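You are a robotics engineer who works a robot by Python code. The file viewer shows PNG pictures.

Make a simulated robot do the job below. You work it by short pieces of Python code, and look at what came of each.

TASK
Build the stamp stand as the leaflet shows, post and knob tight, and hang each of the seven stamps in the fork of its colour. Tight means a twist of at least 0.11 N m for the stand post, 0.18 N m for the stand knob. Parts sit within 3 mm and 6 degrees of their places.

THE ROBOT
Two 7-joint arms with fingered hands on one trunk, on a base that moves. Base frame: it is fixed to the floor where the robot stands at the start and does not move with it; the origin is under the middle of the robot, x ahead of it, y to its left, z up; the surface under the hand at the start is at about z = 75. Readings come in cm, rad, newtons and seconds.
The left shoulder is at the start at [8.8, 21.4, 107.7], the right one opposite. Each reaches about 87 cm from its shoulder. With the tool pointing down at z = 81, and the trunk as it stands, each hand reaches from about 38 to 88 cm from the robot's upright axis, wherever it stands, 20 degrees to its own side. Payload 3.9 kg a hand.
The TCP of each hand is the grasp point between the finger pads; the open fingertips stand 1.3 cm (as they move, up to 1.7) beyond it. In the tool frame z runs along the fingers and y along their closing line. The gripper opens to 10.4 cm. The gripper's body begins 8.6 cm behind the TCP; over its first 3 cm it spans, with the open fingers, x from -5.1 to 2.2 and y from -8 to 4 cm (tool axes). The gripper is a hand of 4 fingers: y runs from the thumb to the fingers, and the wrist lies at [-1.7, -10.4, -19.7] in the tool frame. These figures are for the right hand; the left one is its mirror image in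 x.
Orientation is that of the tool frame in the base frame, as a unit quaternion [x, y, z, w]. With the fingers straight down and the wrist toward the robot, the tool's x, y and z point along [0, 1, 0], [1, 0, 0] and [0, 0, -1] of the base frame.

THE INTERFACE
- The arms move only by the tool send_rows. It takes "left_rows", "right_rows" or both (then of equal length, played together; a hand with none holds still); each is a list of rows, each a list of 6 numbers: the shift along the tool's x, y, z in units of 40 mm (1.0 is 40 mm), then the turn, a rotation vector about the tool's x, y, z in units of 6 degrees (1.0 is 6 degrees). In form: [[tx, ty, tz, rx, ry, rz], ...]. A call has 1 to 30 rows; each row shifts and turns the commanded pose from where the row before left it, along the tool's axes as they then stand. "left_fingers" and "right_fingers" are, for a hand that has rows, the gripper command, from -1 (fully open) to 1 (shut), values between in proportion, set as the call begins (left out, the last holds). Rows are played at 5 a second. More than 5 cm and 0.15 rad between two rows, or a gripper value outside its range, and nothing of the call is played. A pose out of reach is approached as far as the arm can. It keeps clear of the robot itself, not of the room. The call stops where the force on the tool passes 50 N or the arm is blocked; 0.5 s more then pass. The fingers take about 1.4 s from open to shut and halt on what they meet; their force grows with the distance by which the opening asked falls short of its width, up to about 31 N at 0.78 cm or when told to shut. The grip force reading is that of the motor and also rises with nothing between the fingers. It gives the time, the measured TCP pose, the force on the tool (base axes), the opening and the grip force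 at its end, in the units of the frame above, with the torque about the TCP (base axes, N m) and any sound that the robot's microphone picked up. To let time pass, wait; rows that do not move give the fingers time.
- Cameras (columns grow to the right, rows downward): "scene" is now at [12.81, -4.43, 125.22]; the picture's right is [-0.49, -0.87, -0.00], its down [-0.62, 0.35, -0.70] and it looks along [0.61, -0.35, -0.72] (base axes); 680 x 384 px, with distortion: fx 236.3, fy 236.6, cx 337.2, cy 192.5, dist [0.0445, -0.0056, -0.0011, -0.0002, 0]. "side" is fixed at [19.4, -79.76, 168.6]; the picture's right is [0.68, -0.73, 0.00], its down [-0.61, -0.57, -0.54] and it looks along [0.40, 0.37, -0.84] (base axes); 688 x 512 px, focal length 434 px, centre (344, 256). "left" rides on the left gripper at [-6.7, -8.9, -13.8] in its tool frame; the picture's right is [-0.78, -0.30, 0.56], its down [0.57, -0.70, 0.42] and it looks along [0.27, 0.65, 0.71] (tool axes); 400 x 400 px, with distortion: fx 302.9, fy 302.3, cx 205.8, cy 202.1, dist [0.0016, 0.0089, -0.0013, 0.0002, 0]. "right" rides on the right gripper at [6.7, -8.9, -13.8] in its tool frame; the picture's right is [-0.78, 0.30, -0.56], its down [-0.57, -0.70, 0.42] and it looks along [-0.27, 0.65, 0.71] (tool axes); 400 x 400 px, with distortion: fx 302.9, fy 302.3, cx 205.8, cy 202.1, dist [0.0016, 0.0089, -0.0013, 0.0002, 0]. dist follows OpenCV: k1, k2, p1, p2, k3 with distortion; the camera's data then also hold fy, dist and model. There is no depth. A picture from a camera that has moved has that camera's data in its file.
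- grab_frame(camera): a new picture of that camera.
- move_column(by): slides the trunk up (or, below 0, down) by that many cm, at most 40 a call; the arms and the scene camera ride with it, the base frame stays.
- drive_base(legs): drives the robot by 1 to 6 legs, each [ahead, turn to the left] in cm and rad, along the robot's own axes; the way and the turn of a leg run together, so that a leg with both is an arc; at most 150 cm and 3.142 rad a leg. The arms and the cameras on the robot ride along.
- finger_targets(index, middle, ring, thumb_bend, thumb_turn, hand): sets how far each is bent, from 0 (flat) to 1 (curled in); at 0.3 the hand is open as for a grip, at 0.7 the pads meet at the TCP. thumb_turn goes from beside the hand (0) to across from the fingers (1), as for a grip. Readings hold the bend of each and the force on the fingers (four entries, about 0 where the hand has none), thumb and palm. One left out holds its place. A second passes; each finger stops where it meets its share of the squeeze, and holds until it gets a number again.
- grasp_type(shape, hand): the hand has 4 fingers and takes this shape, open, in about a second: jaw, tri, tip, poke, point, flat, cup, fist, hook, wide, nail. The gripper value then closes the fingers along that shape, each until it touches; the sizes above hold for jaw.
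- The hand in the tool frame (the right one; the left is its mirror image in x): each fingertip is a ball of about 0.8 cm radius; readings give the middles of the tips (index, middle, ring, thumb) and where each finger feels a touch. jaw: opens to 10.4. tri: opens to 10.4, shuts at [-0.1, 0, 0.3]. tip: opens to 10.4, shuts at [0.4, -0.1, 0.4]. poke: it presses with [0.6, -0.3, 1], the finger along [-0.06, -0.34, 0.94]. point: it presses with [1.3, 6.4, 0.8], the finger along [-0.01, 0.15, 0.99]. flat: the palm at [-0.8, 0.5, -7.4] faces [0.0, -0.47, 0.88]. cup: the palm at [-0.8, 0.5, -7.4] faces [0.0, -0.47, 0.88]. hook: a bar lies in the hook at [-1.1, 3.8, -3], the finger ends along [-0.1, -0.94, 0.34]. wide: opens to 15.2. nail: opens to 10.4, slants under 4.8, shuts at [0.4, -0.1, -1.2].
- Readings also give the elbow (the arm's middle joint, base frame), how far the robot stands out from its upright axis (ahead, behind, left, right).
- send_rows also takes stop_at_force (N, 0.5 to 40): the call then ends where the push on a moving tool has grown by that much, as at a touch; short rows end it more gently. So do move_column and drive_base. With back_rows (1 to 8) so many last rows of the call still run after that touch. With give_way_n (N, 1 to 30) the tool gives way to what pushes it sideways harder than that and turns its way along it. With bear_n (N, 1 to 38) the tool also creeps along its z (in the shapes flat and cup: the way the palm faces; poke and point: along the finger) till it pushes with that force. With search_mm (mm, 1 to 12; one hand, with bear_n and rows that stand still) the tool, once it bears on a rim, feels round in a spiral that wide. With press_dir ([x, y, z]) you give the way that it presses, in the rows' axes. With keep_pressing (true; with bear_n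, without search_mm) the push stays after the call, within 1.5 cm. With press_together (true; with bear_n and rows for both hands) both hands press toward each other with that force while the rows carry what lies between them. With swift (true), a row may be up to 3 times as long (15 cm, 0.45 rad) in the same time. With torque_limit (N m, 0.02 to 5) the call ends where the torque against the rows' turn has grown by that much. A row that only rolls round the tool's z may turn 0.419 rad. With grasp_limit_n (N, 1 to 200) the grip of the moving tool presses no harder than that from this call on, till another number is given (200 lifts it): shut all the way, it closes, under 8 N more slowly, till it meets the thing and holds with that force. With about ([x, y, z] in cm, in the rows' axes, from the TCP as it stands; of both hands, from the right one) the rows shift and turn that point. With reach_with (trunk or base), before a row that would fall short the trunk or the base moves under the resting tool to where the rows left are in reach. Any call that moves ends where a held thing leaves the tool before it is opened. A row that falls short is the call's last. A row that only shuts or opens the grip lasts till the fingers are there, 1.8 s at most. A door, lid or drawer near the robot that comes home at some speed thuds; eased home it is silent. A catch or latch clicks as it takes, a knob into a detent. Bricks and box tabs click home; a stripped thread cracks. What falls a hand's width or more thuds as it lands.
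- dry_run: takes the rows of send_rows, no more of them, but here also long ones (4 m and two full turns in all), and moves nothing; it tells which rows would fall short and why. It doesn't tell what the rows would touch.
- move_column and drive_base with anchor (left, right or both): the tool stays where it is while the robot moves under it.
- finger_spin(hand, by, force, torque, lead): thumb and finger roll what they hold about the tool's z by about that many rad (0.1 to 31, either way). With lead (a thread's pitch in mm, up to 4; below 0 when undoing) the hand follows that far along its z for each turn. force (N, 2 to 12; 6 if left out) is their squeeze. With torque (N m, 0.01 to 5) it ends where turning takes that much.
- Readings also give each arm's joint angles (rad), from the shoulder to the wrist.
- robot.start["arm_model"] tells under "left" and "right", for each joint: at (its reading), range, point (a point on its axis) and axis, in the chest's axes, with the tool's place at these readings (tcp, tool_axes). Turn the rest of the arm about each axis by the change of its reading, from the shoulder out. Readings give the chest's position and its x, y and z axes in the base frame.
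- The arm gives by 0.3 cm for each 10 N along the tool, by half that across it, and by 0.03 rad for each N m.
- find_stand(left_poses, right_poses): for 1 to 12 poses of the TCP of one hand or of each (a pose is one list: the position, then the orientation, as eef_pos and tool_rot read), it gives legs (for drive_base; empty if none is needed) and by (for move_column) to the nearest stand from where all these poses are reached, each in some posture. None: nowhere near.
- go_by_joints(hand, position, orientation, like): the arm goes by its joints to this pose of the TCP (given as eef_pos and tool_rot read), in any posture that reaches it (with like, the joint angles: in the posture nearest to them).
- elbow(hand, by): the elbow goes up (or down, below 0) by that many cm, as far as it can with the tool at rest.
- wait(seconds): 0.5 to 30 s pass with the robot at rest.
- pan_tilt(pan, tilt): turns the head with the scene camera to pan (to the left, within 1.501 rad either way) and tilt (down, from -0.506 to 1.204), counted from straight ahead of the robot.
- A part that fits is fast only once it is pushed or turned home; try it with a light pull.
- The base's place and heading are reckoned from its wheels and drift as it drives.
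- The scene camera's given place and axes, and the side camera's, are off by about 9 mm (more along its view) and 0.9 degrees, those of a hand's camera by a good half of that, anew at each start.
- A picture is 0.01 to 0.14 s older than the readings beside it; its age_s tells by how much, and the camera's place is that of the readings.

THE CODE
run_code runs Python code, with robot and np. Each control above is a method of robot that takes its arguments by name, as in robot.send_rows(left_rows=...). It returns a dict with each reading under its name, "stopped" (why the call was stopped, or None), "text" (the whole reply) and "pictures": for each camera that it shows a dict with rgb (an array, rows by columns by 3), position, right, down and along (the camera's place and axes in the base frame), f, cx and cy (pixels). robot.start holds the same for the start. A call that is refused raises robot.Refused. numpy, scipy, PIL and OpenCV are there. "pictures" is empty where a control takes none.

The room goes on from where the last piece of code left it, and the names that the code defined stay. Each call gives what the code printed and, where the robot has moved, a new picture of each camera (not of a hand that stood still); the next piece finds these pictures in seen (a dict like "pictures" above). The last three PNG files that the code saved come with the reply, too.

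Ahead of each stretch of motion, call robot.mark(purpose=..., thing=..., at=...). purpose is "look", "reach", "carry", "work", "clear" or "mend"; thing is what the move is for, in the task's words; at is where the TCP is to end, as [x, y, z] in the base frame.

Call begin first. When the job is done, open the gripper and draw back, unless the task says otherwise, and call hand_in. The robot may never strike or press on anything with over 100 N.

Request:
begin()

```text
The code runs in /workdir/runs/start0.
time: 0.0
left_eef_pos: [49.5, -9.02, 107.97]
left_tool_rot: [0.707, 0.707, 0.001, 0.0]
left_ft_force: [-0.3, 0.3, 0.0]
left_wrist_torque: [0.0, 0.01, -0.01]
left_grip_width: 10.37
left_grip_force: 0.0
left_shape: jaw
left_bend: [0.3, 0.3, 0.3, 0.3, 0.98]
left_finger forces: [0.1, 0.0, 0.0, 0.1, 0.1, 0.1]
left_fingertips: [[-1.17, 5.88, 0.25], [1.16, 5.96, 0.45], [3.49, 6.03, 0.05], [0.01, -6.06, 0.12]]
left_joint angles: [2.112, 0.733, -1.354, 1.525, -1.58, 1.518, -1.881]
left_elbow: [31.84, 26.02, 124.72]
right_eef_pos: [42.08, -43.51, 101.39]
right_tool_rot: [0.707, 0.708, 0.0, -0.001]
right_ft_force: [-0.3, -0.2, 0.3]
right_wrist_torque: [-0.02, 0.02, 0.0]
right_grip_width: 10.35
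right_grip_force: 0.0
right_shape: jaw
right_bend: [0.3, 0.3, 0.3, 0.3, 0.98]
right_finger forces: [0.1, 0.0, 0.0, 0.0, 0.0, 0.0]
right_fingertips: [[1.17, 5.88, 0.22], [-1.11, 5.96, 0.43], [-3.47, 5.9, 0.03], [0.03, -5.96, 0.07]]
right_joint angles: [0.822, 2.56, -1.011, 2.014, -0.689, 0.766, 2.822]
right_elbow: [-2.33, -41.4, 124.37]
trunk travel left (down, up): [-50.0, 44.0]
robot x, y, heading: [-0.35, -0.17, 0.001]
stands out: [57.2, 23.5, 32.3, 55.8]
chest position: [0.08, -0.09, 104.78]
chest axes: [[1.0, 0.0, -0.0001], [0.0, 1.0, 0.0001], [0.0001, -0.0001, 1.0]]
head pan, tilt: [-0.517, 0.798]
at 0 s; pictures: scene, right, left, side
```

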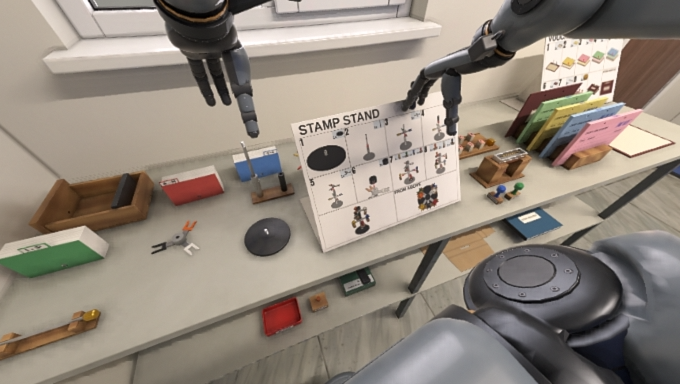

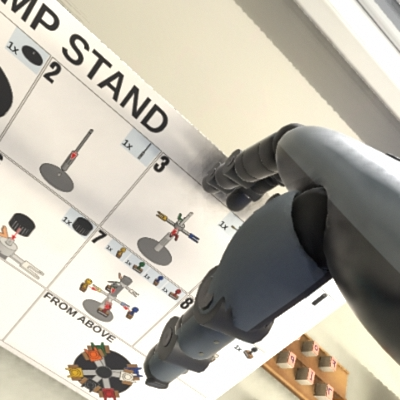

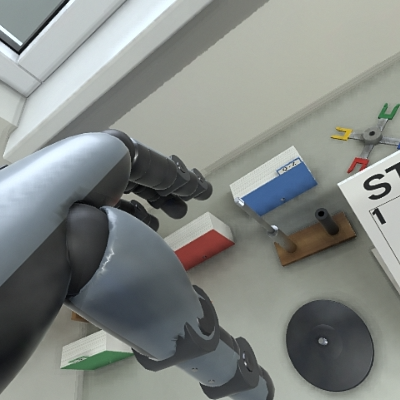

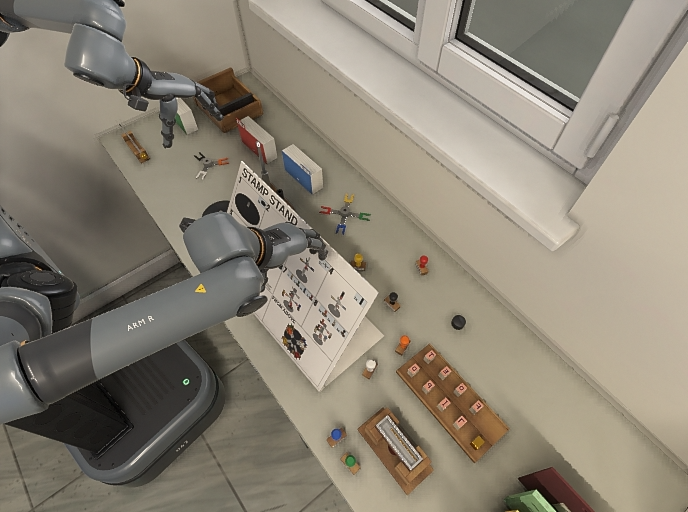

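```python
import cv2, json
from PIL import Image
print(robot.start.keys())
P=robot.start['pictures']
for k,v in P.items():
    print(k,{a:(b if a!='rgb' else b.shape) for a,b in v.items()})
print(robot.start['arm_model'])
def crop(img,box,s,name):
    x0,y0,x1,y1=box
    c=img[y0:y1,x0:x1]
    c=cv2.resize(c,None,fx=s,fy=s,interpolation=cv2.INTER_CUBIC)
    Image.fromarray(c).save(name)
crop(P['scene']['rgb'],(280,80,480,260),6,'a.png')
crop(P['right']['rgb'],(0,0,400,400),3,'b.png')
crop(P['side']['rgb'],(180,100,520,500),3,'c.png')
```

```text
dict_keys(['stopped', 'text', 'time', 'left_eef_pos', 'left_tool_rot', 'left_ft_force', 'left_wrist_torque', 'left_grip_width', 'left_grip_force', 'left_shape', 'left_bend', 'left_finger forces', 'left_fingertips', 'left_joint angles', 'left_elbow', 'right_eef_pos', 'right_tool_rot', 'right_ft_force', 'right_wrist_torque', 'right_grip_width', 'right_grip_force', 'right_shape', 'right_bend', 'right_finger forces', 'right_fingertips', 'right_joint angles', 'right_elbow', 'trunk travel left (down, up)', 'robot x, y, heading', 'stands out', 'chest position', 'chest axes', 'head pan, tilt', 'pictures', 'arm_model'])
scene {'position': array([ 12.81,  -4.43, 125.22]), 'right': array([-4.943e-01, -8.693e-01, -1.000e-04]), 'down': array([-0.6223,  0.3539, -0.6982]), 'along': array([ 0.607 , -0.3451, -0.7159]), 'f': 236.3, 'cx': 337.2, 'cy': 192.5, 'fy': 236.6, 'dist': array([ 0.0445, -0.0056, -0.0011, -0.0002,  0.    ]), 'model': 'radial', 'age_s': 0.032, 'rgb': (384, 680, 3)}
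right {'position': array([ 33.08, -36.7 , 115.19]), 'right': array([ 0.2963, -0.776 ,  0.5568]), 'down': array([-0.7015, -0.5724, -0.4245]), 'along': array([ 0.6481, -0.2648, -0.714 ]), 'f': 302.9, 'cx': 205.8, 'cy': 202.1, 'fy': 302.3, 'dist': array([ 0.0016,  0.0089, -0.0013,  0.0002,  0.    ]), 'model': 'radial', 'age_s': 0.038, 'rgb': (400, 400, 3)}
left {'position': array([ 40.52, -15.7 , 121.59]), 'right': array([-0.296 , -0.7752, -0.5581]), 'down': array([-0.7013,  0.573 , -0.424 ]), 'along': array([ 0.6485,  0.2658, -0.7133]), 'f': 302.9, 'cx': 205.8, 'cy': 202.1, 'fy': 302.3, 'dist': array([ 0.0016,  0.0089, -0.0013,  0.0002,  0.    ]), 'model': 'radial', 'age_s': 0.046, 'rgb': (400, 400, 3)}
side {'position': array([ 19.4 , -79.76, 168.6 ]), 'right': array([ 0.6837, -0.7298,  0.    ]), 'down': array([-0.6135, -0.5748, -0.5414]), 'along': array([ 0.3951,  0.3702, -0.8407]), 'f': 434.4, 'cx': 344.0, 'cy': 256.0, 'age_s': 0.096, 'rgb': (512, 688, 3)}
{'left': {'at': [2.11237, 0.73391, -1.35472, 1.52507, -1.58022, 1.51756, -1.88234], 'range': [[-1.15192, 2.96706], [-0.40143, 2.56563], [-2.56563, 2.56563], [0.03491, 2.51327], [-2.86234, 2.86234], [-2.00713, 2.00713], [-3.00197, 3.00197]], 'point': [[6.99, 15.37, 0.01], [8.75, 21.4, 2.98], [15.49, 23.69, 7.93], [31.95, 26.15, 19.84], [37.24, 16.7, 23.07], [38.98, -7.22, 22.84], [42.29, -7.22, 18.44]], 'axis': [[0.0, -0.9554, -0.2954], [-0.5156, -0.2531, 0.8186], [-0.7774, -0.2635, -0.5711], [0.5808, 0.0477, -0.8126], [-0.2766, 0.9504, -0.142], [0.7601, 0.3068, 0.5729], [-0.6019, 0.0, 0.7986]], 'slides': [False, False, False, False, False, False, False], 'tcp': [49.42, -8.9, 3.18], 'tool_axes': [[-0.0002, 1.0, -0.0002], [1.0, 0.0002, 0.0001], [0.0001, -0.0002, -1.0]]}, 'right': {'at': [0.82205, 2.56005, -1.0102, 2.01481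, -0.68993, 0.76585, 2.8229], 'range': [[-1.15192, 2.96706], [-0.40143, 2.56563], [-2.56563, 2.56563], [0.03491, 2.51327], [-2.86234, 2.86234], [-2.00713, 2.00713], [-3.00197, 3.00197]], 'point': [[6.99, -15.34, 0.01], [8.49, -22.1, 0.64], [4.45, -27.38, 6.2], [-2.48, -41.3, 19.51], [7.81, -45.99, 19.41], [31.59, -45.19, 16.41], [34.89, -45.19, 12.01]], 'axis': [[0.0, -0.9553, 0.2957], [-0.6807, -0.2166, -0.6999], [-0.4659, -0.6093, 0.6417], [0.2759, 0.589, 0.7596], [0.9593, -0.2178, -0.1796], [0.2508, 0.9496, 0.188], [0.6016, -0.0007, -0.7988]], 'slides': [False, False, False, False, False, False, False], 'tcp': [42.03, -43.53, -3.25], 'tool_axes': [[0.0005, 1.0, -0.0005], [1.0, -0.0005, -0.0002], [-0.0002, -0.0005, -1.0]]}}
at 0 s; pictures: a.png, b.png, c.png
```

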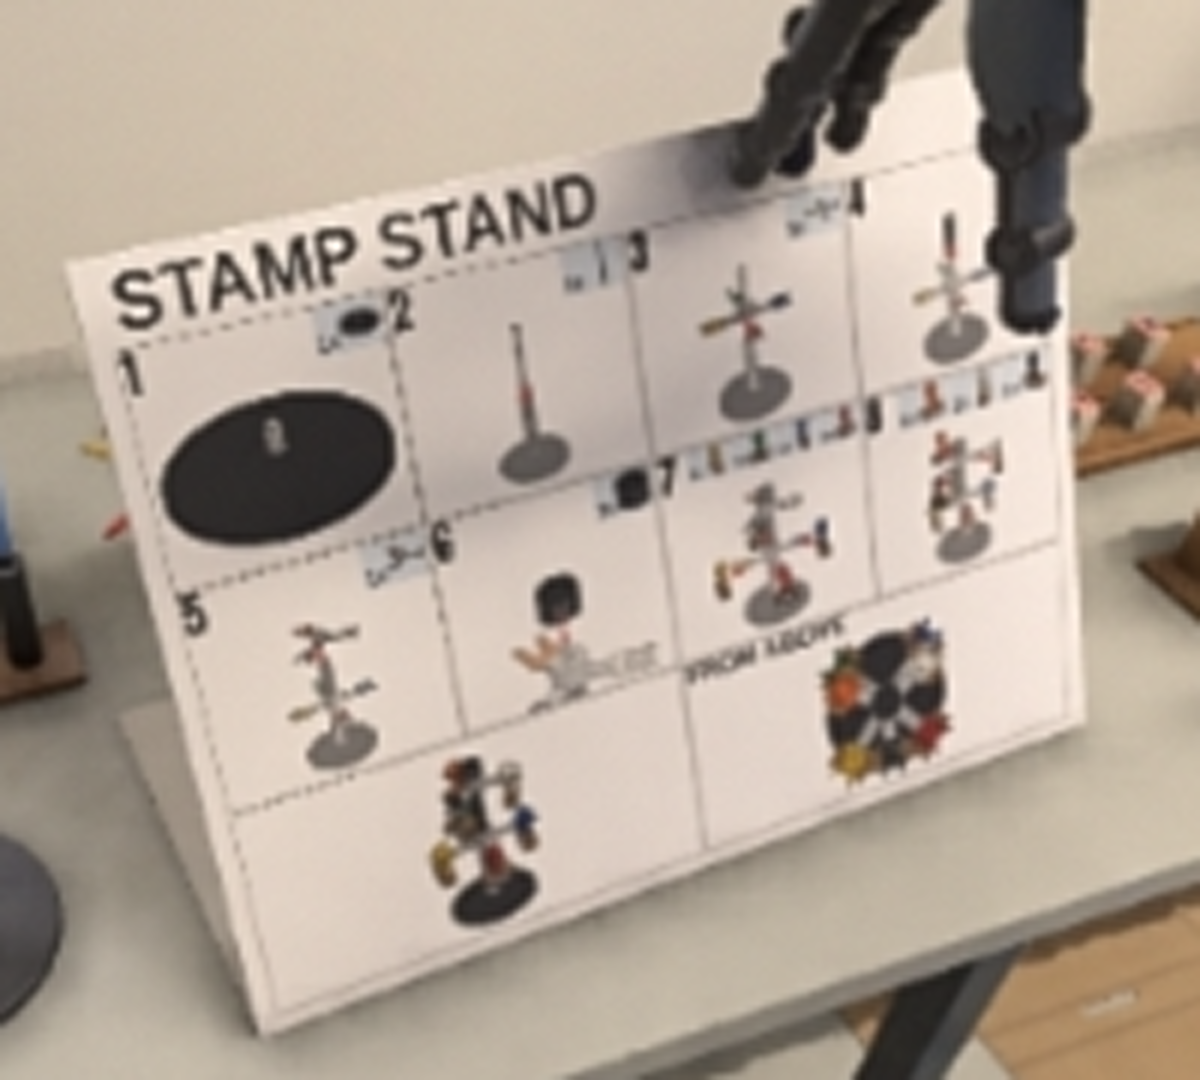

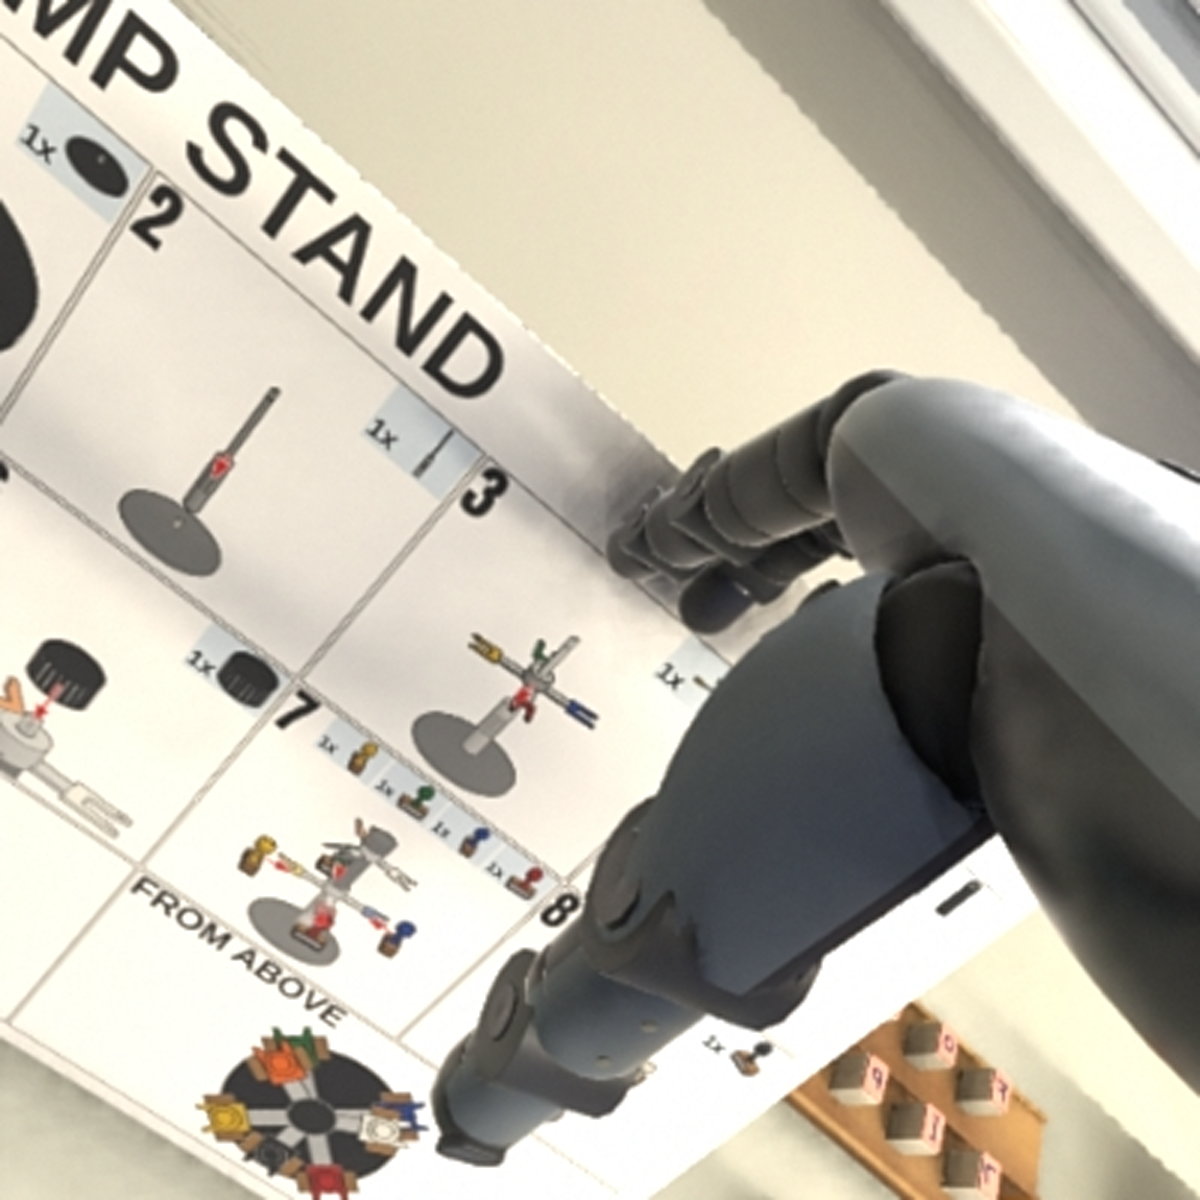

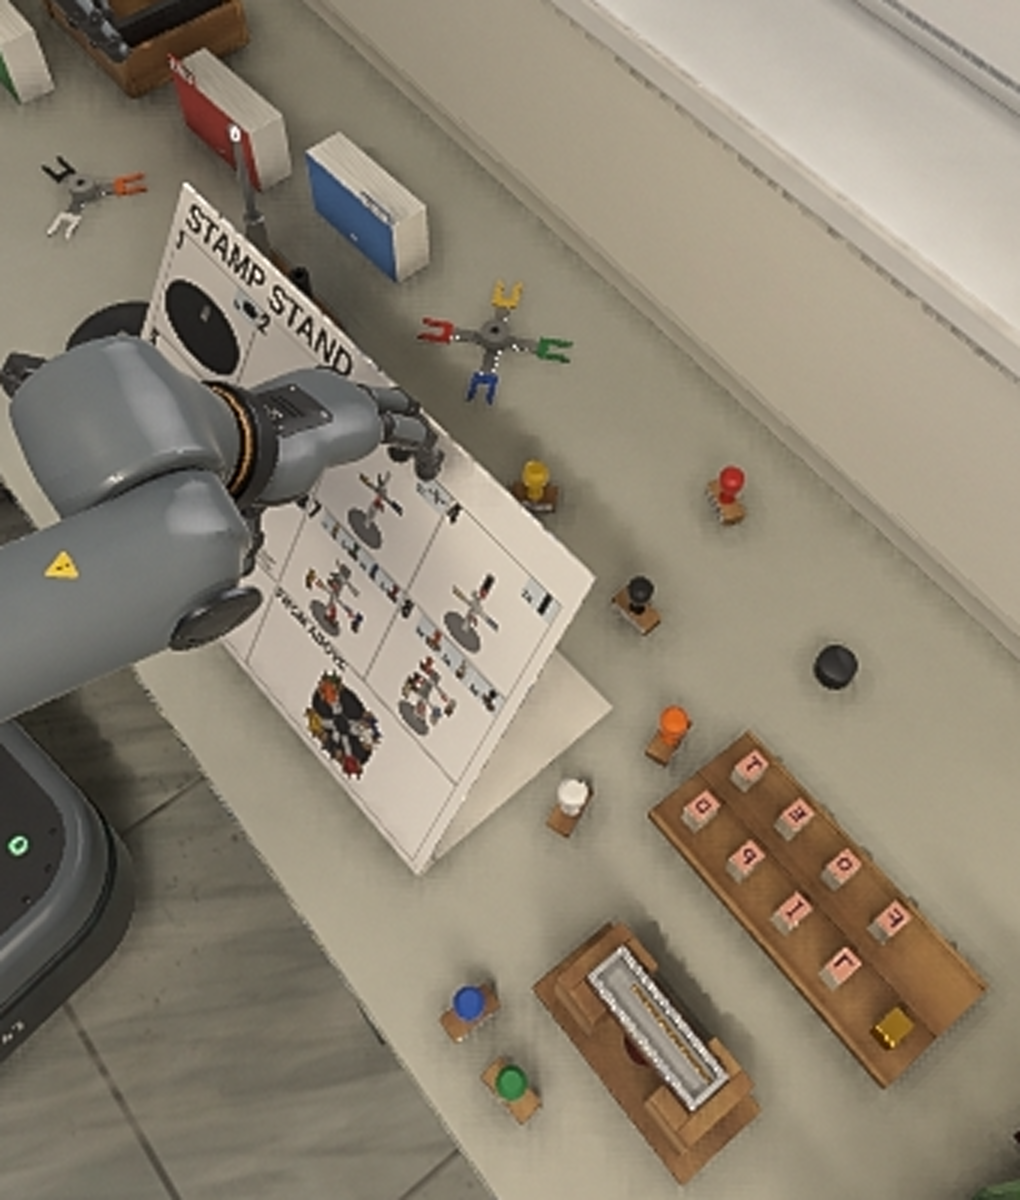

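```python
from scipy.spatial.transform import Rotation as Rot
def ray(cam,u,v):
    f=cam['f']; fy=cam.get('fy',f)
    if 'dist' in cam and cam['dist'] is not None:
        K=np.array([[f,0,cam['cx']],[0,fy,cam['cy']],[0,0,1.]])
        p=cv2.undistortPoints(np.array([[[u,v]]],float),K,np.array(cam['dist'],float))[0,0]
    else: p=np.array([(u-cam['cx'])/f,(v-cam['cy'])/fy])
    d=p[0]*np.array(cam['right'])+p[1]*np.array(cam['down'])+np.array(cam['along'])
    return d/np.linalg.norm(d)
def onz(cam,u,v,z):
    d=ray(cam,u,v); o=np.array(cam['position'])
    return o+d*(z-o[2])/d[2]
def proj(cam,p):
    p=np.atleast_2d(np.array(p,float))-np.array(cam['position'])
    q=np.stack([p@cam['right'],p@cam['down'],p@cam['along']],1)
    f=cam['f']; fy=cam.get('fy',f)
    K=np.array([[f,0,cam['cx']],[0,fy,cam['cy']],[0,0,1.]])
    d=np.array(cam['dist'],float) if 'dist' in cam else np.zeros(5)
    r=cv2.projectPoints(q.reshape(-1,1,3),np.zeros(3),np.zeros(3),K,d)[0].reshape(-1,2)
    return r if len(r)>1 else r[0]
def tri(*obs):
    A=np.zeros((3,3));b=np.zeros(3)
    for cam,u,v in obs:
        d=ray(cam,u,v);M=np.eye(3)-np.outer(d,d);A+=M;b+=M@np.array(cam['position'])
    p=np.linalg.solve(A,b)
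    err=[np.linalg.norm(np.cross(ray(c,u,v),p-np.array(c['position']))) for c,u,v in obs]
    return p,np.round(err,2)
np.set_printoptions(precision=2,suppress=True,linewidth=160)
def cropg(img,box,s,name,step=10):
    x0,y0,x1,y1=box
    c=img[y0:y1,x0:x1]
    c=cv2.resize(c,None,fx=s,fy=s,interpolation=cv2.INTER_CUBIC).copy()
    for x in range((x0//step+1)*step,x1,step):
        X=int((x-x0+.5)*s); cv2.line(c,(X,0),(X,8),(255,0,0),1); 
        if (x//step)%2==0: cv2.putText(c,str(x),(X-12,22),cv2.FONT_HERSHEY_SIMPLEX,0.45,(255,0,0),1)
    for y in range((y0//step+1)*step,y1,step):
        Y=int((y-y0+.5)*s); cv2.line(c,(0,Y),(8,Y),(255,0,0),1); 
        if (y//step)%2==0: cv2.putText(c,str(y),(10,Y+4),cv2.FONT_HERSHEY_SIMPLEX,0.45,(255,0,0),1)
    Image.fromarray(c).save(name)
cropg(P['left']['rgb'],(200,80,400,400),4,'a.png')
cropg(P['scene']['rgb'],(130,120,330,280),6,'b.png')
cropg(P['side']['rgb'],(100,60,400,260),4,'c.png')
```

```text
at 0 s; pictures: a.png, b.png, c.png
```

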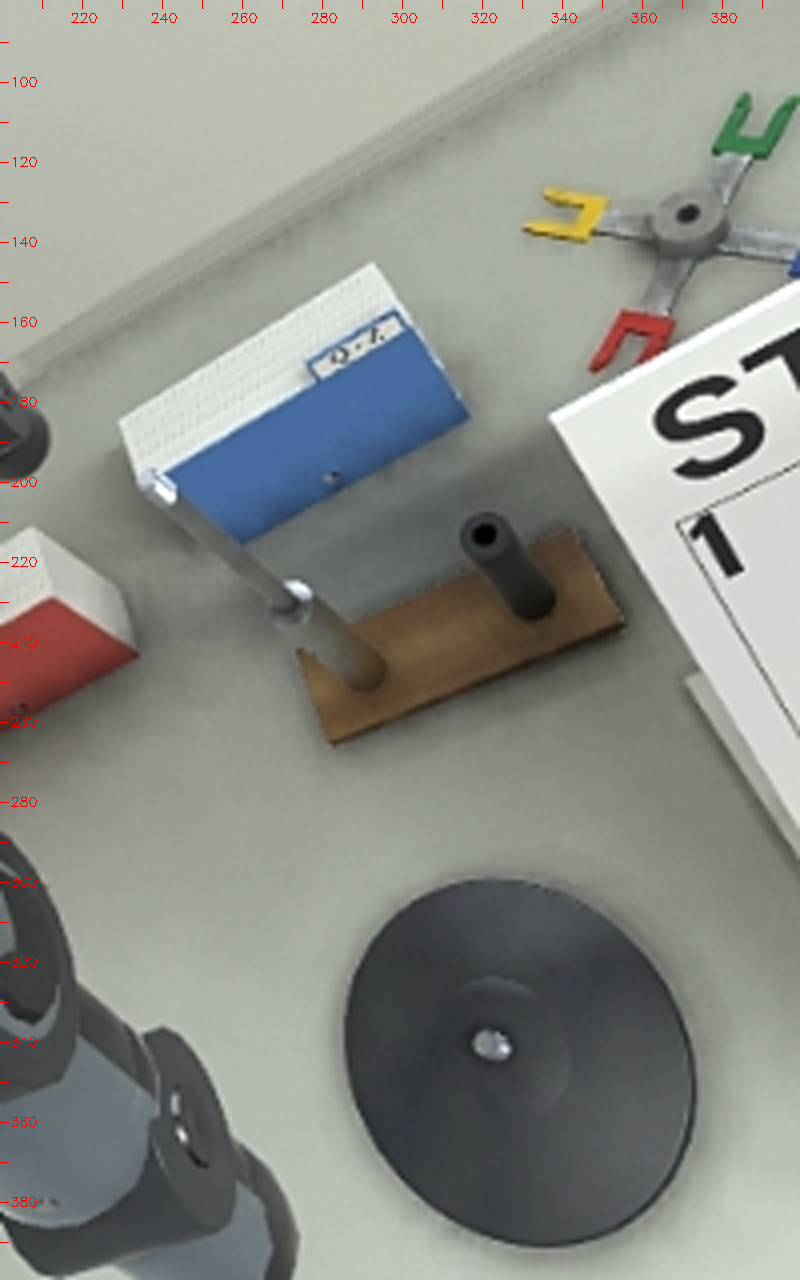

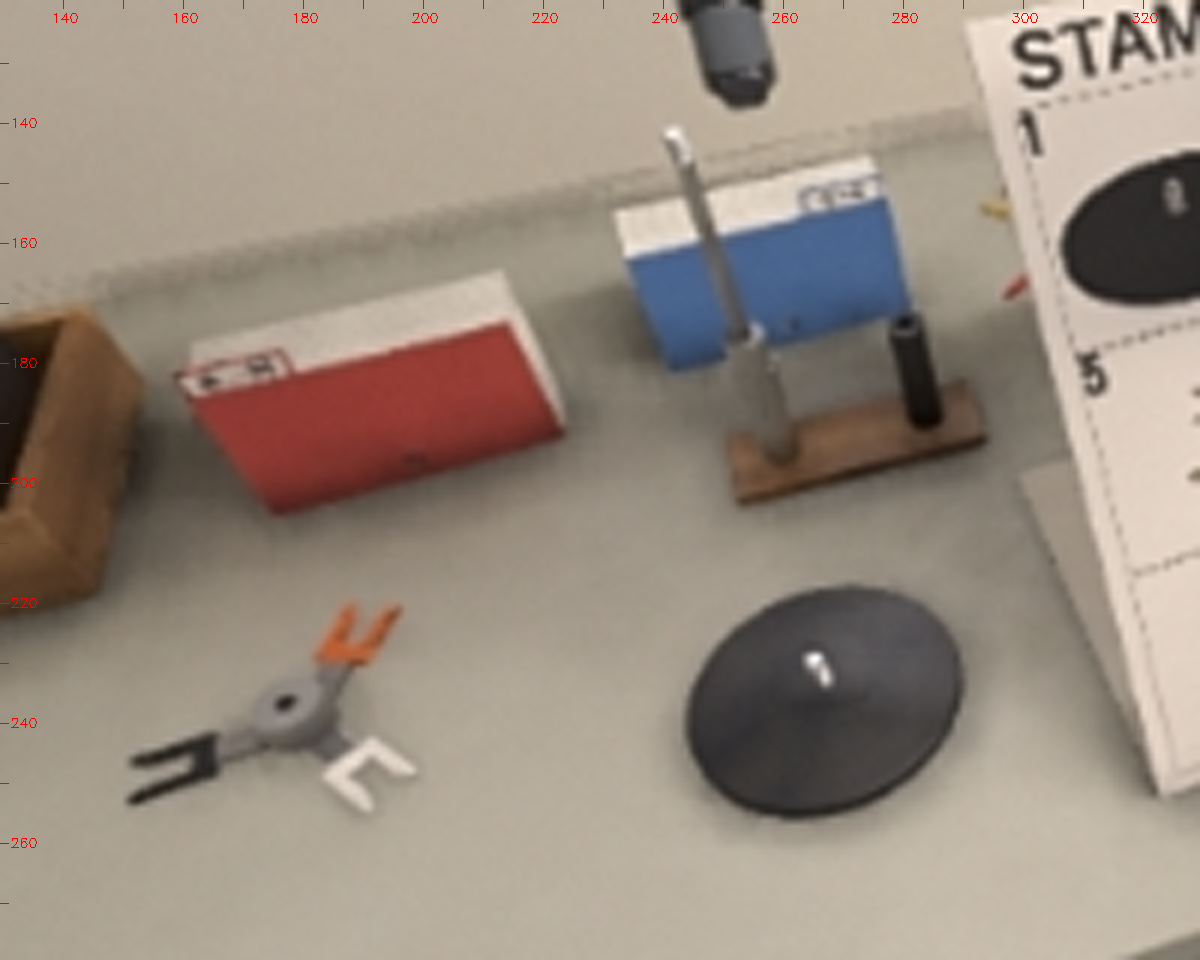

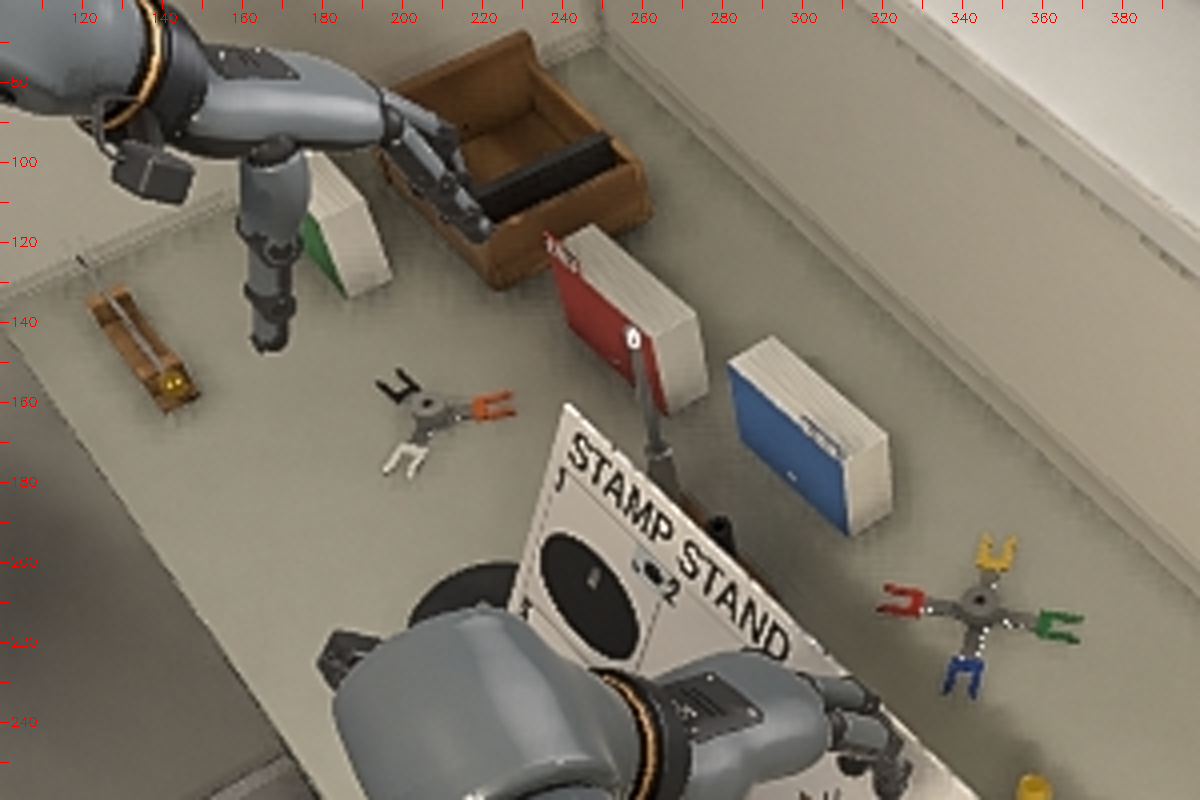

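```python
S,L,R_,D=P['scene'],P['left'],P['right'],P['side']
print('stud top',tri((S,265,230),(L,321,340)))
print('post top',tri((S,241.5,142),(L,238,199),(D,257.5,143)), tri((S,241.5,142),(L,238,199)))
print('post shoulder',tri((S,253.5,175.5),(L,273,230),(D,263.5,172.5)))
print('post bottom',tri((S,259,194),(L,291,247)))
print('spacer top',tri((S,280,173.3),(L,320.5,213),(D,279,190.5)))
print('spacer bot',tri((S,283.5,188.5),(L,333,229.5)))
print('spider3 hole',tri((S,176.5,236.5),(D,205.7,160.3)))
print('spider4 hole',tri((L,371,132.5),(D,344.3,209.3)))
print('rack corner',tri((S,252.3,203),(L,282.5,265)), tri((S,293.5,192.5),(L,355.5,235.5)))
print('leaf TL',tri((S,291,123.5),(L,337,183.5),(D,241.5,160.5)))
print('leaf BR',tri((S,460.5,200),(D,319,391)))
print('leaf foot L',tri((S,299.5,199.5),(L,371,250)))
for n,(u,v) in dict(leafBL=(323.5,252),).items(): print(n,onz(S,u,v,75))
for n,(u,v,z) in dict(leafTR=(378,292.5,100),footR=(383.5,335.5,75),BR=(319,391,75),knob=(458.5,322,77),red=(423.5,260,81),yel=(358,258,81),blk=(393.5,296.5,81),org=(404.5,340,81),wht=(370.5,364,81),blue=(336,434,81),green=(350,460.5,81)).items(): print(n,onz(D,u,v,z))
print('blue',tri((S,500.5,189),(D,336,434)),'green',tri((S,519.5,186),(D,350,460.5)))
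cropg(S['rgb'],(440,120,560,230),8,'a.png')
cropg(D['rgb'],(310,230,480,400),6,'b.png')
```

```text
stud top (array([48.88, -6.37, 79.57]), array([0.62, 0.62]))
post top (array([63.9 , -8.75, 93.76]), array([0.58, 0.73, 0.22])) (array([63.24, -8.79, 94.19]), array([0.63, 0.63]))
post shoulder (array([63.6 , -8.87, 83.76]), array([0.6 , 0.75, 0.27]))
post bottom (array([62.37, -8.79, 78.12]), array([0.77, 0.77]))
spacer top (array([ 62.69, -15.53,  82.41]), array([0.62, 0.89, 0.42]))
spacer bot (array([ 61.04, -15.35,  78.31]), array([0.74, 0.74]))
spider3 hole (array([58.92, 12.3 , 77.72]), array([0.17, 0.17]))
spider4 hole (array([ 72.59, -29.61,  77.18]), array([0.63, 0.63]))
rack corner (array([60.97, -6.2 , 77.21]), array([0.65, 0.65])) (array([ 58.74, -17.3 ,  77.82]), array([0.71, 0.71]))
leaf TL (array([ 53.35, -17.64, 101.44]), array([0.42, 0.63, 0.32]))
leaf BR (array([ 35.13, -57.94,  74.75]), array([0.38, 0.38]))
leaf foot L (array([ 56.17, -17.81,  77.09]), array([0.62, 0.62]))
leafBL [ 39.83 -16.04  75.  ]
leafTR [ 50.14 -59.26 100.  ]
footR [ 53.76 -59.98  75.  ]
BR [ 34.72 -58.09  75.  ]
knob [ 67.25 -70.78  77.  ]
red [ 72.7 -55.8  81. ]
yel [ 62.44 -44.02  81.  ]
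blk [ 60.27 -56.81  81.  ]
org [ 53.84 -65.17  81.  ]
wht [ 44.93 -63.34  81.  ]
blue [ 30.21 -67.55  81.  ]
green [ 28.65 -72.6   81.  ]
blue (array([ 31.02, -67.06,  78.15]), array([0.47, 0.47])) green (array([ 29.29, -72.32,  78.32]), array([0.36, 0.36]))
at 0 s; pictures: a.png, b.png
```

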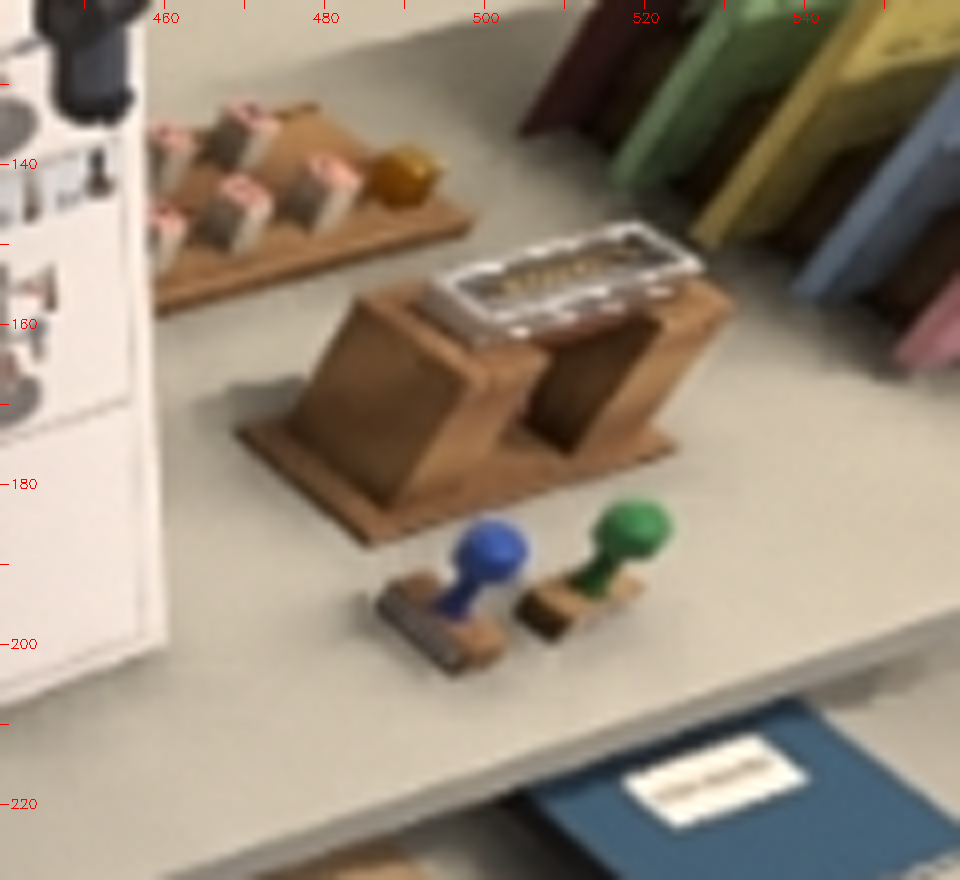

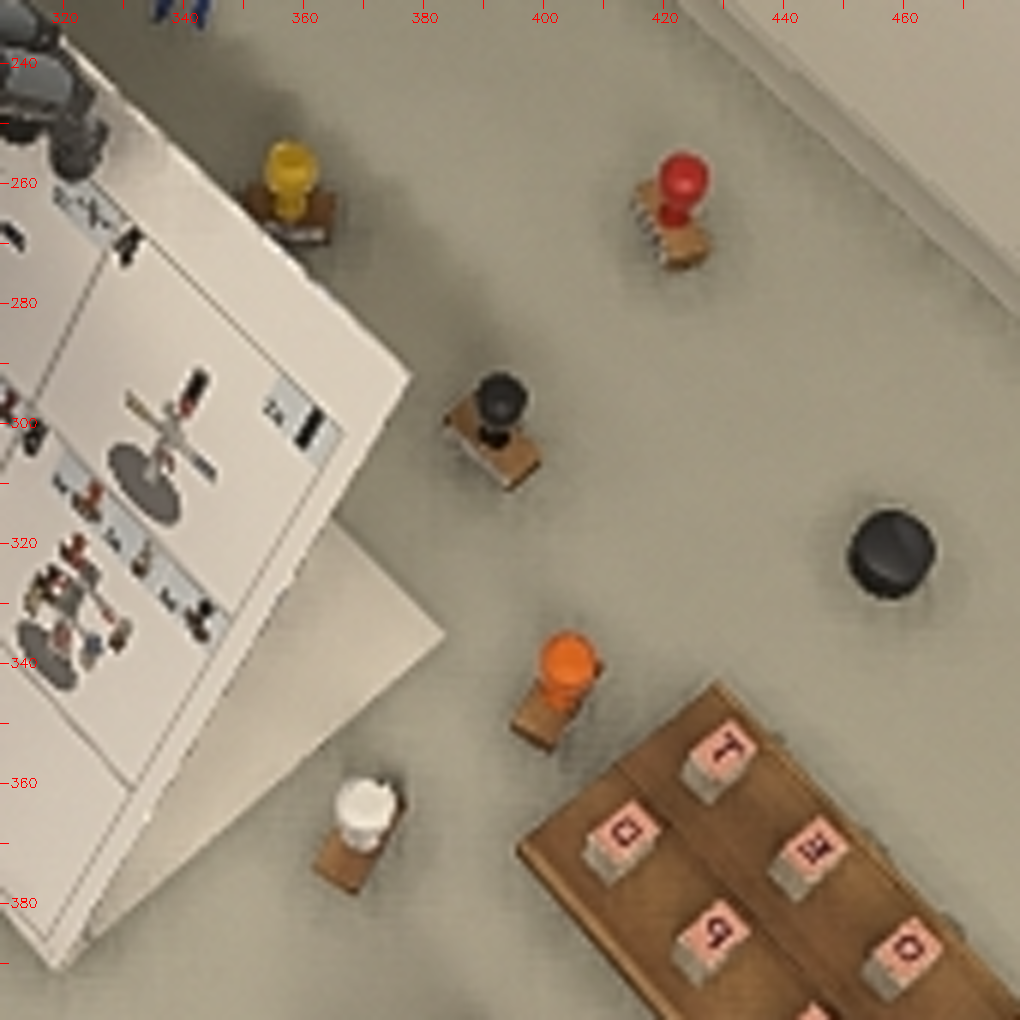

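```python
TL=np.array([53.35,-17.64,101.44]);BL=np.array([39.83,-16.04,75.]);BR=np.array([35.13,-57.94,75.])
ex=(BR-BL)/np.linalg.norm(BR-BL); ey=(BL-TL); ey-=ex*(ey@ex); print(np.linalg.norm(BR-BL),np.linalg.norm(ey)); ey/=np.linalg.norm(ey)
def rect(cam,box,ppc,name=None):
    a0,b0,a1,b1=box
    A,B=np.meshgrid(np.arange(a0,a1,1/ppc),np.arange(b0,b1,1/ppc))
    pts=TL+A[...,None]*ex+B[...,None]*ey
    uv=proj(cam,pts.reshape(-1,3)).reshape(A.shape+(2,)).astype(np.float32)
    im=cv2.remap(cam['rgb'],uv[...,0],uv[...,1],cv2.INTER_CUBIC)
    if name: Image.fromarray(im).save(name)
    return im
rect(R_,(0,-1,43,31),30,'a.png');rect(R_,(24,18,40,31),70,'b.png');rect(S,(-1,-1,43,31),28,'c.png')
```

```text
42.16277979450596 29.73915138021276
at 0 s; pictures: a.png, b.png, c.png
```

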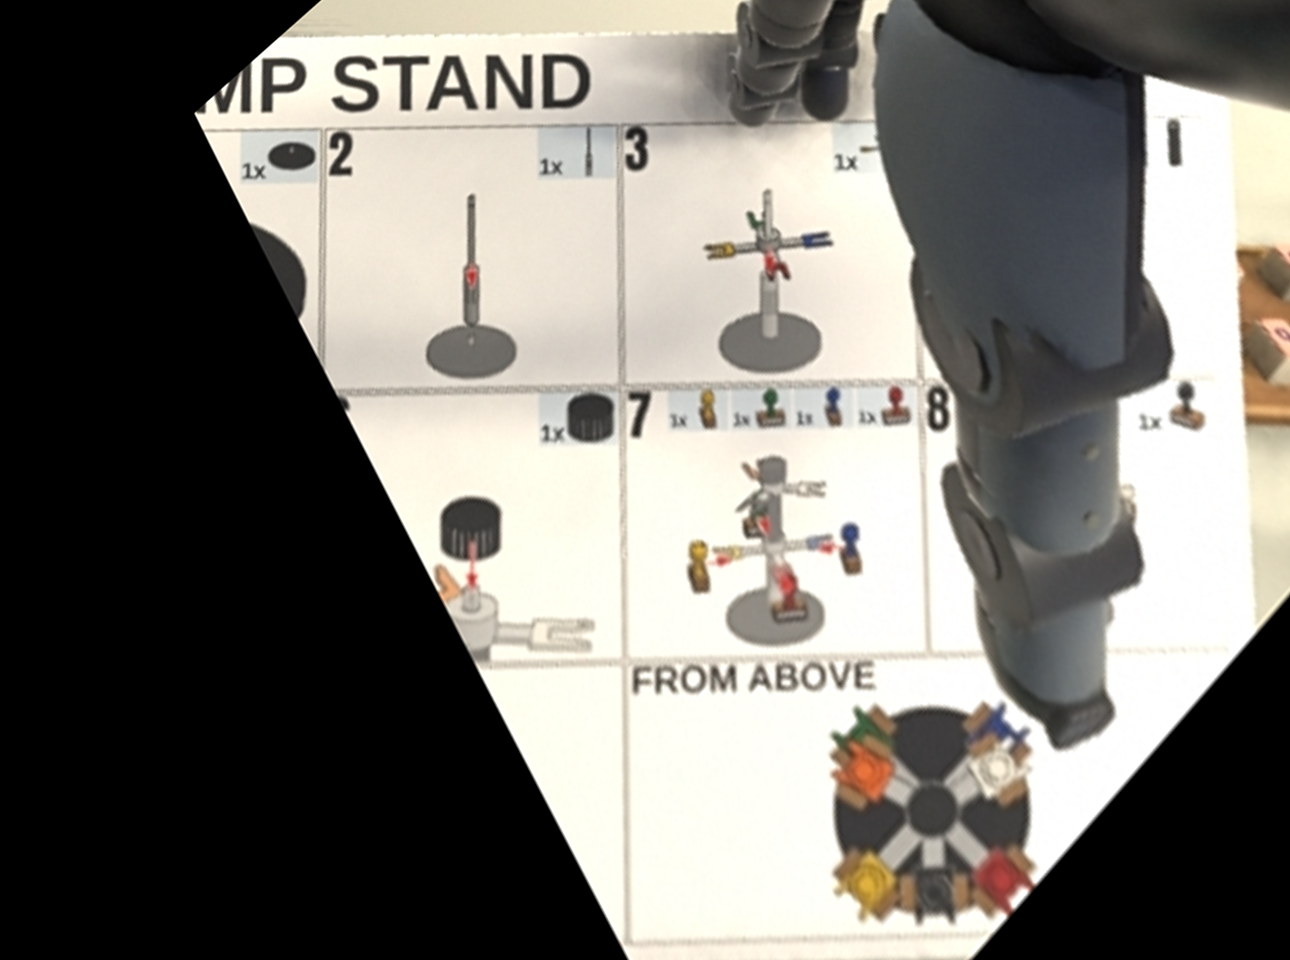

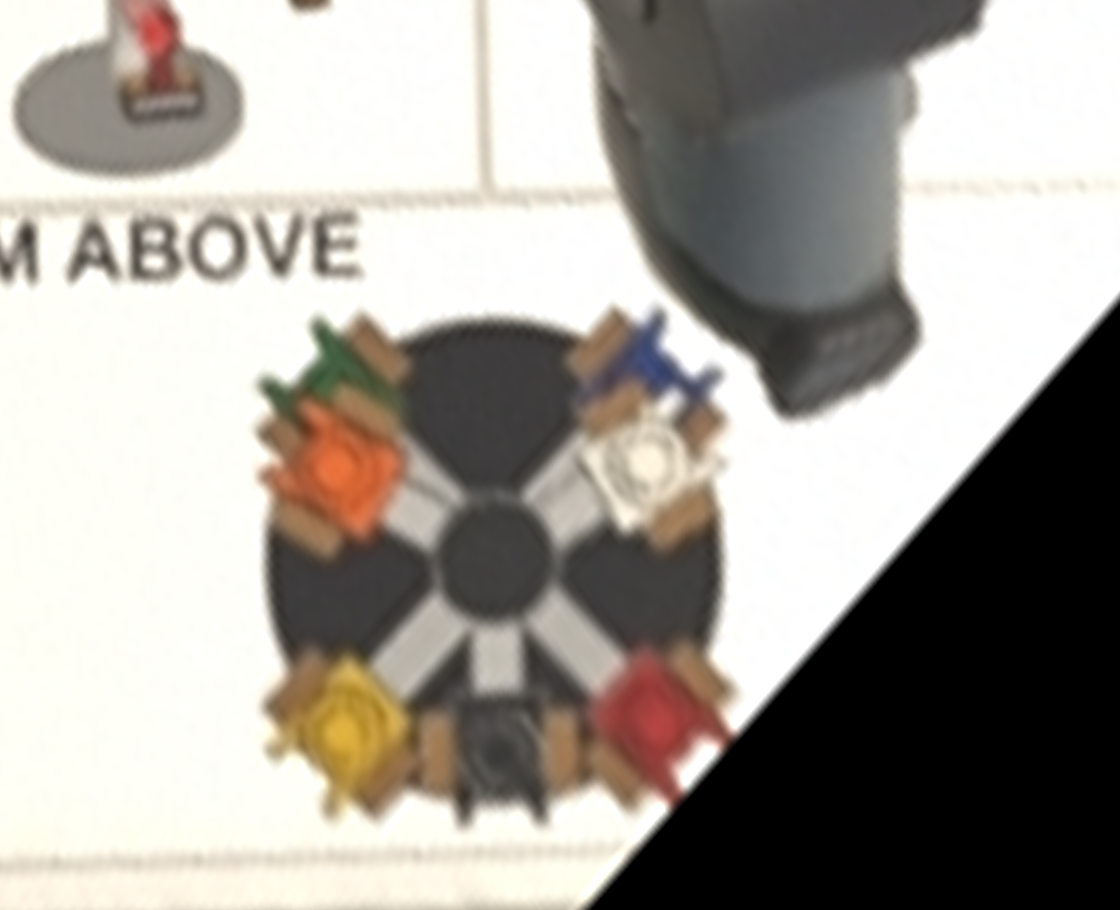

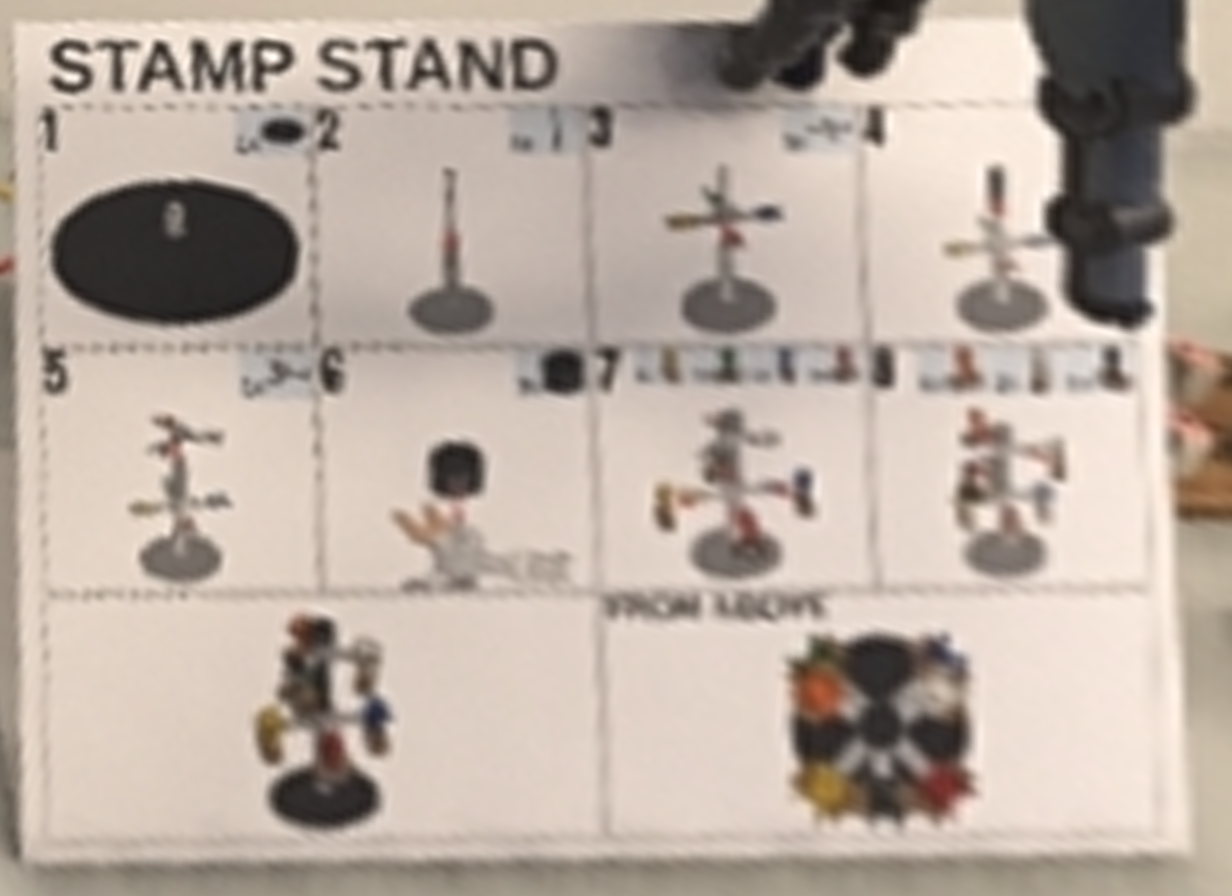

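```python
st=robot.start
def pose(r,h): return np.array(r[h+'_eef_pos'],float),Rot.from_quat(r[h+'_tool_rot'])
def tips(r,h):
    p,R=pose(r,h); return p+R.apply(np.array(r[h+'_fingertips']))
def draw(cam,box,s,name,pts=(),rad=None,lines=(),step=10,col=(0,255,0)):
    cropg(cam['rgb'],box,s,name,step)
    im=np.array(Image.open(name)).copy()
    def px(p):
        u,v=proj(cam,p); return (int(round((u-box[0]+.5)*s)),int(round((v-box[1]+.5)*s)))
    for i,p in enumerate(pts):
        c=px(p); cv2.circle(im,c,2,col,-1)
        if rad is not None:
            r=rad[i] if hasattr(rad,'__len__') else rad
            d=(np.array(p)-cam['position'])@cam['along']
            cv2.circle(im,c,int(r*cam['f']/d*s),col,1)
    for l in lines:
        q=[px(p) for p in l]
        for a,b in zip(q[:-1],q[1:]): cv2.line(im,a,b,col,1,cv2.LINE_AA)
    Image.fromarray(im).save(name)
print(st['left_eef_pos'],st['left_tool_rot'],st['left_fingertips'])
T=np.vstack([tips(st,'left'),tips(st,'right')])
draw(S,(150,0,500,160),4,'a.png',T,0.8)
draw(D,(40,0,400,340),3,'b.png',T,0.8)
draw(L,(0,100,300,400),3,'c.png',tips(st,'left'),0.8)
for u,v in [(98,137),(143,203),(240,338),(352,510)]: print('front edge',onz(D,u,v,75))
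for u,v in [(10,384),(240,308),(470,224),(600,178),(678,152)]: print('front edge S',onz(S,u,v,75))
for u,v in [(249,72),(400,208),(480,283),(640,430)]: print('back edge',onz(D,u,v,75))
print('sill L',tri((S,43,58),(D,248,3)))
```

```text
[49.5, -9.02, 107.97] [0.707, 0.707, 0.001, 0.0] [[-1.17, 5.88, 0.25], [1.16, 5.96, 0.45], [3.49, 6.03, 0.05], [0.01, -6.06, 0.12]]
front edge [43.19 47.44 75.  ]
front edge [37.96 14.25 75.  ]
front edge [ 30.88 -36.44  75.  ]
front edge [ 23.36 -78.09  75.  ]
front edge S [44.03 37.81 75.  ]
front edge S [37.06  4.03 75.  ]
front edge S [ 28.4  -52.95  75.  ]
front edge S [  21.41 -100.47   75.  ]
front edge S [  15.75 -135.65   75.  ]
back edge [96.78 38.63 75.  ]
back edge [ 85.45 -39.05  75.  ]
back edge [ 80.53 -68.41  75.  ]
back edge [  73.85 -111.39   75.  ]
sill L (array([ 88.53,  19.81, 108.18]), array([0.03, 0.03]))
at 0 s; pictures: a.png, b.png, c.png
```

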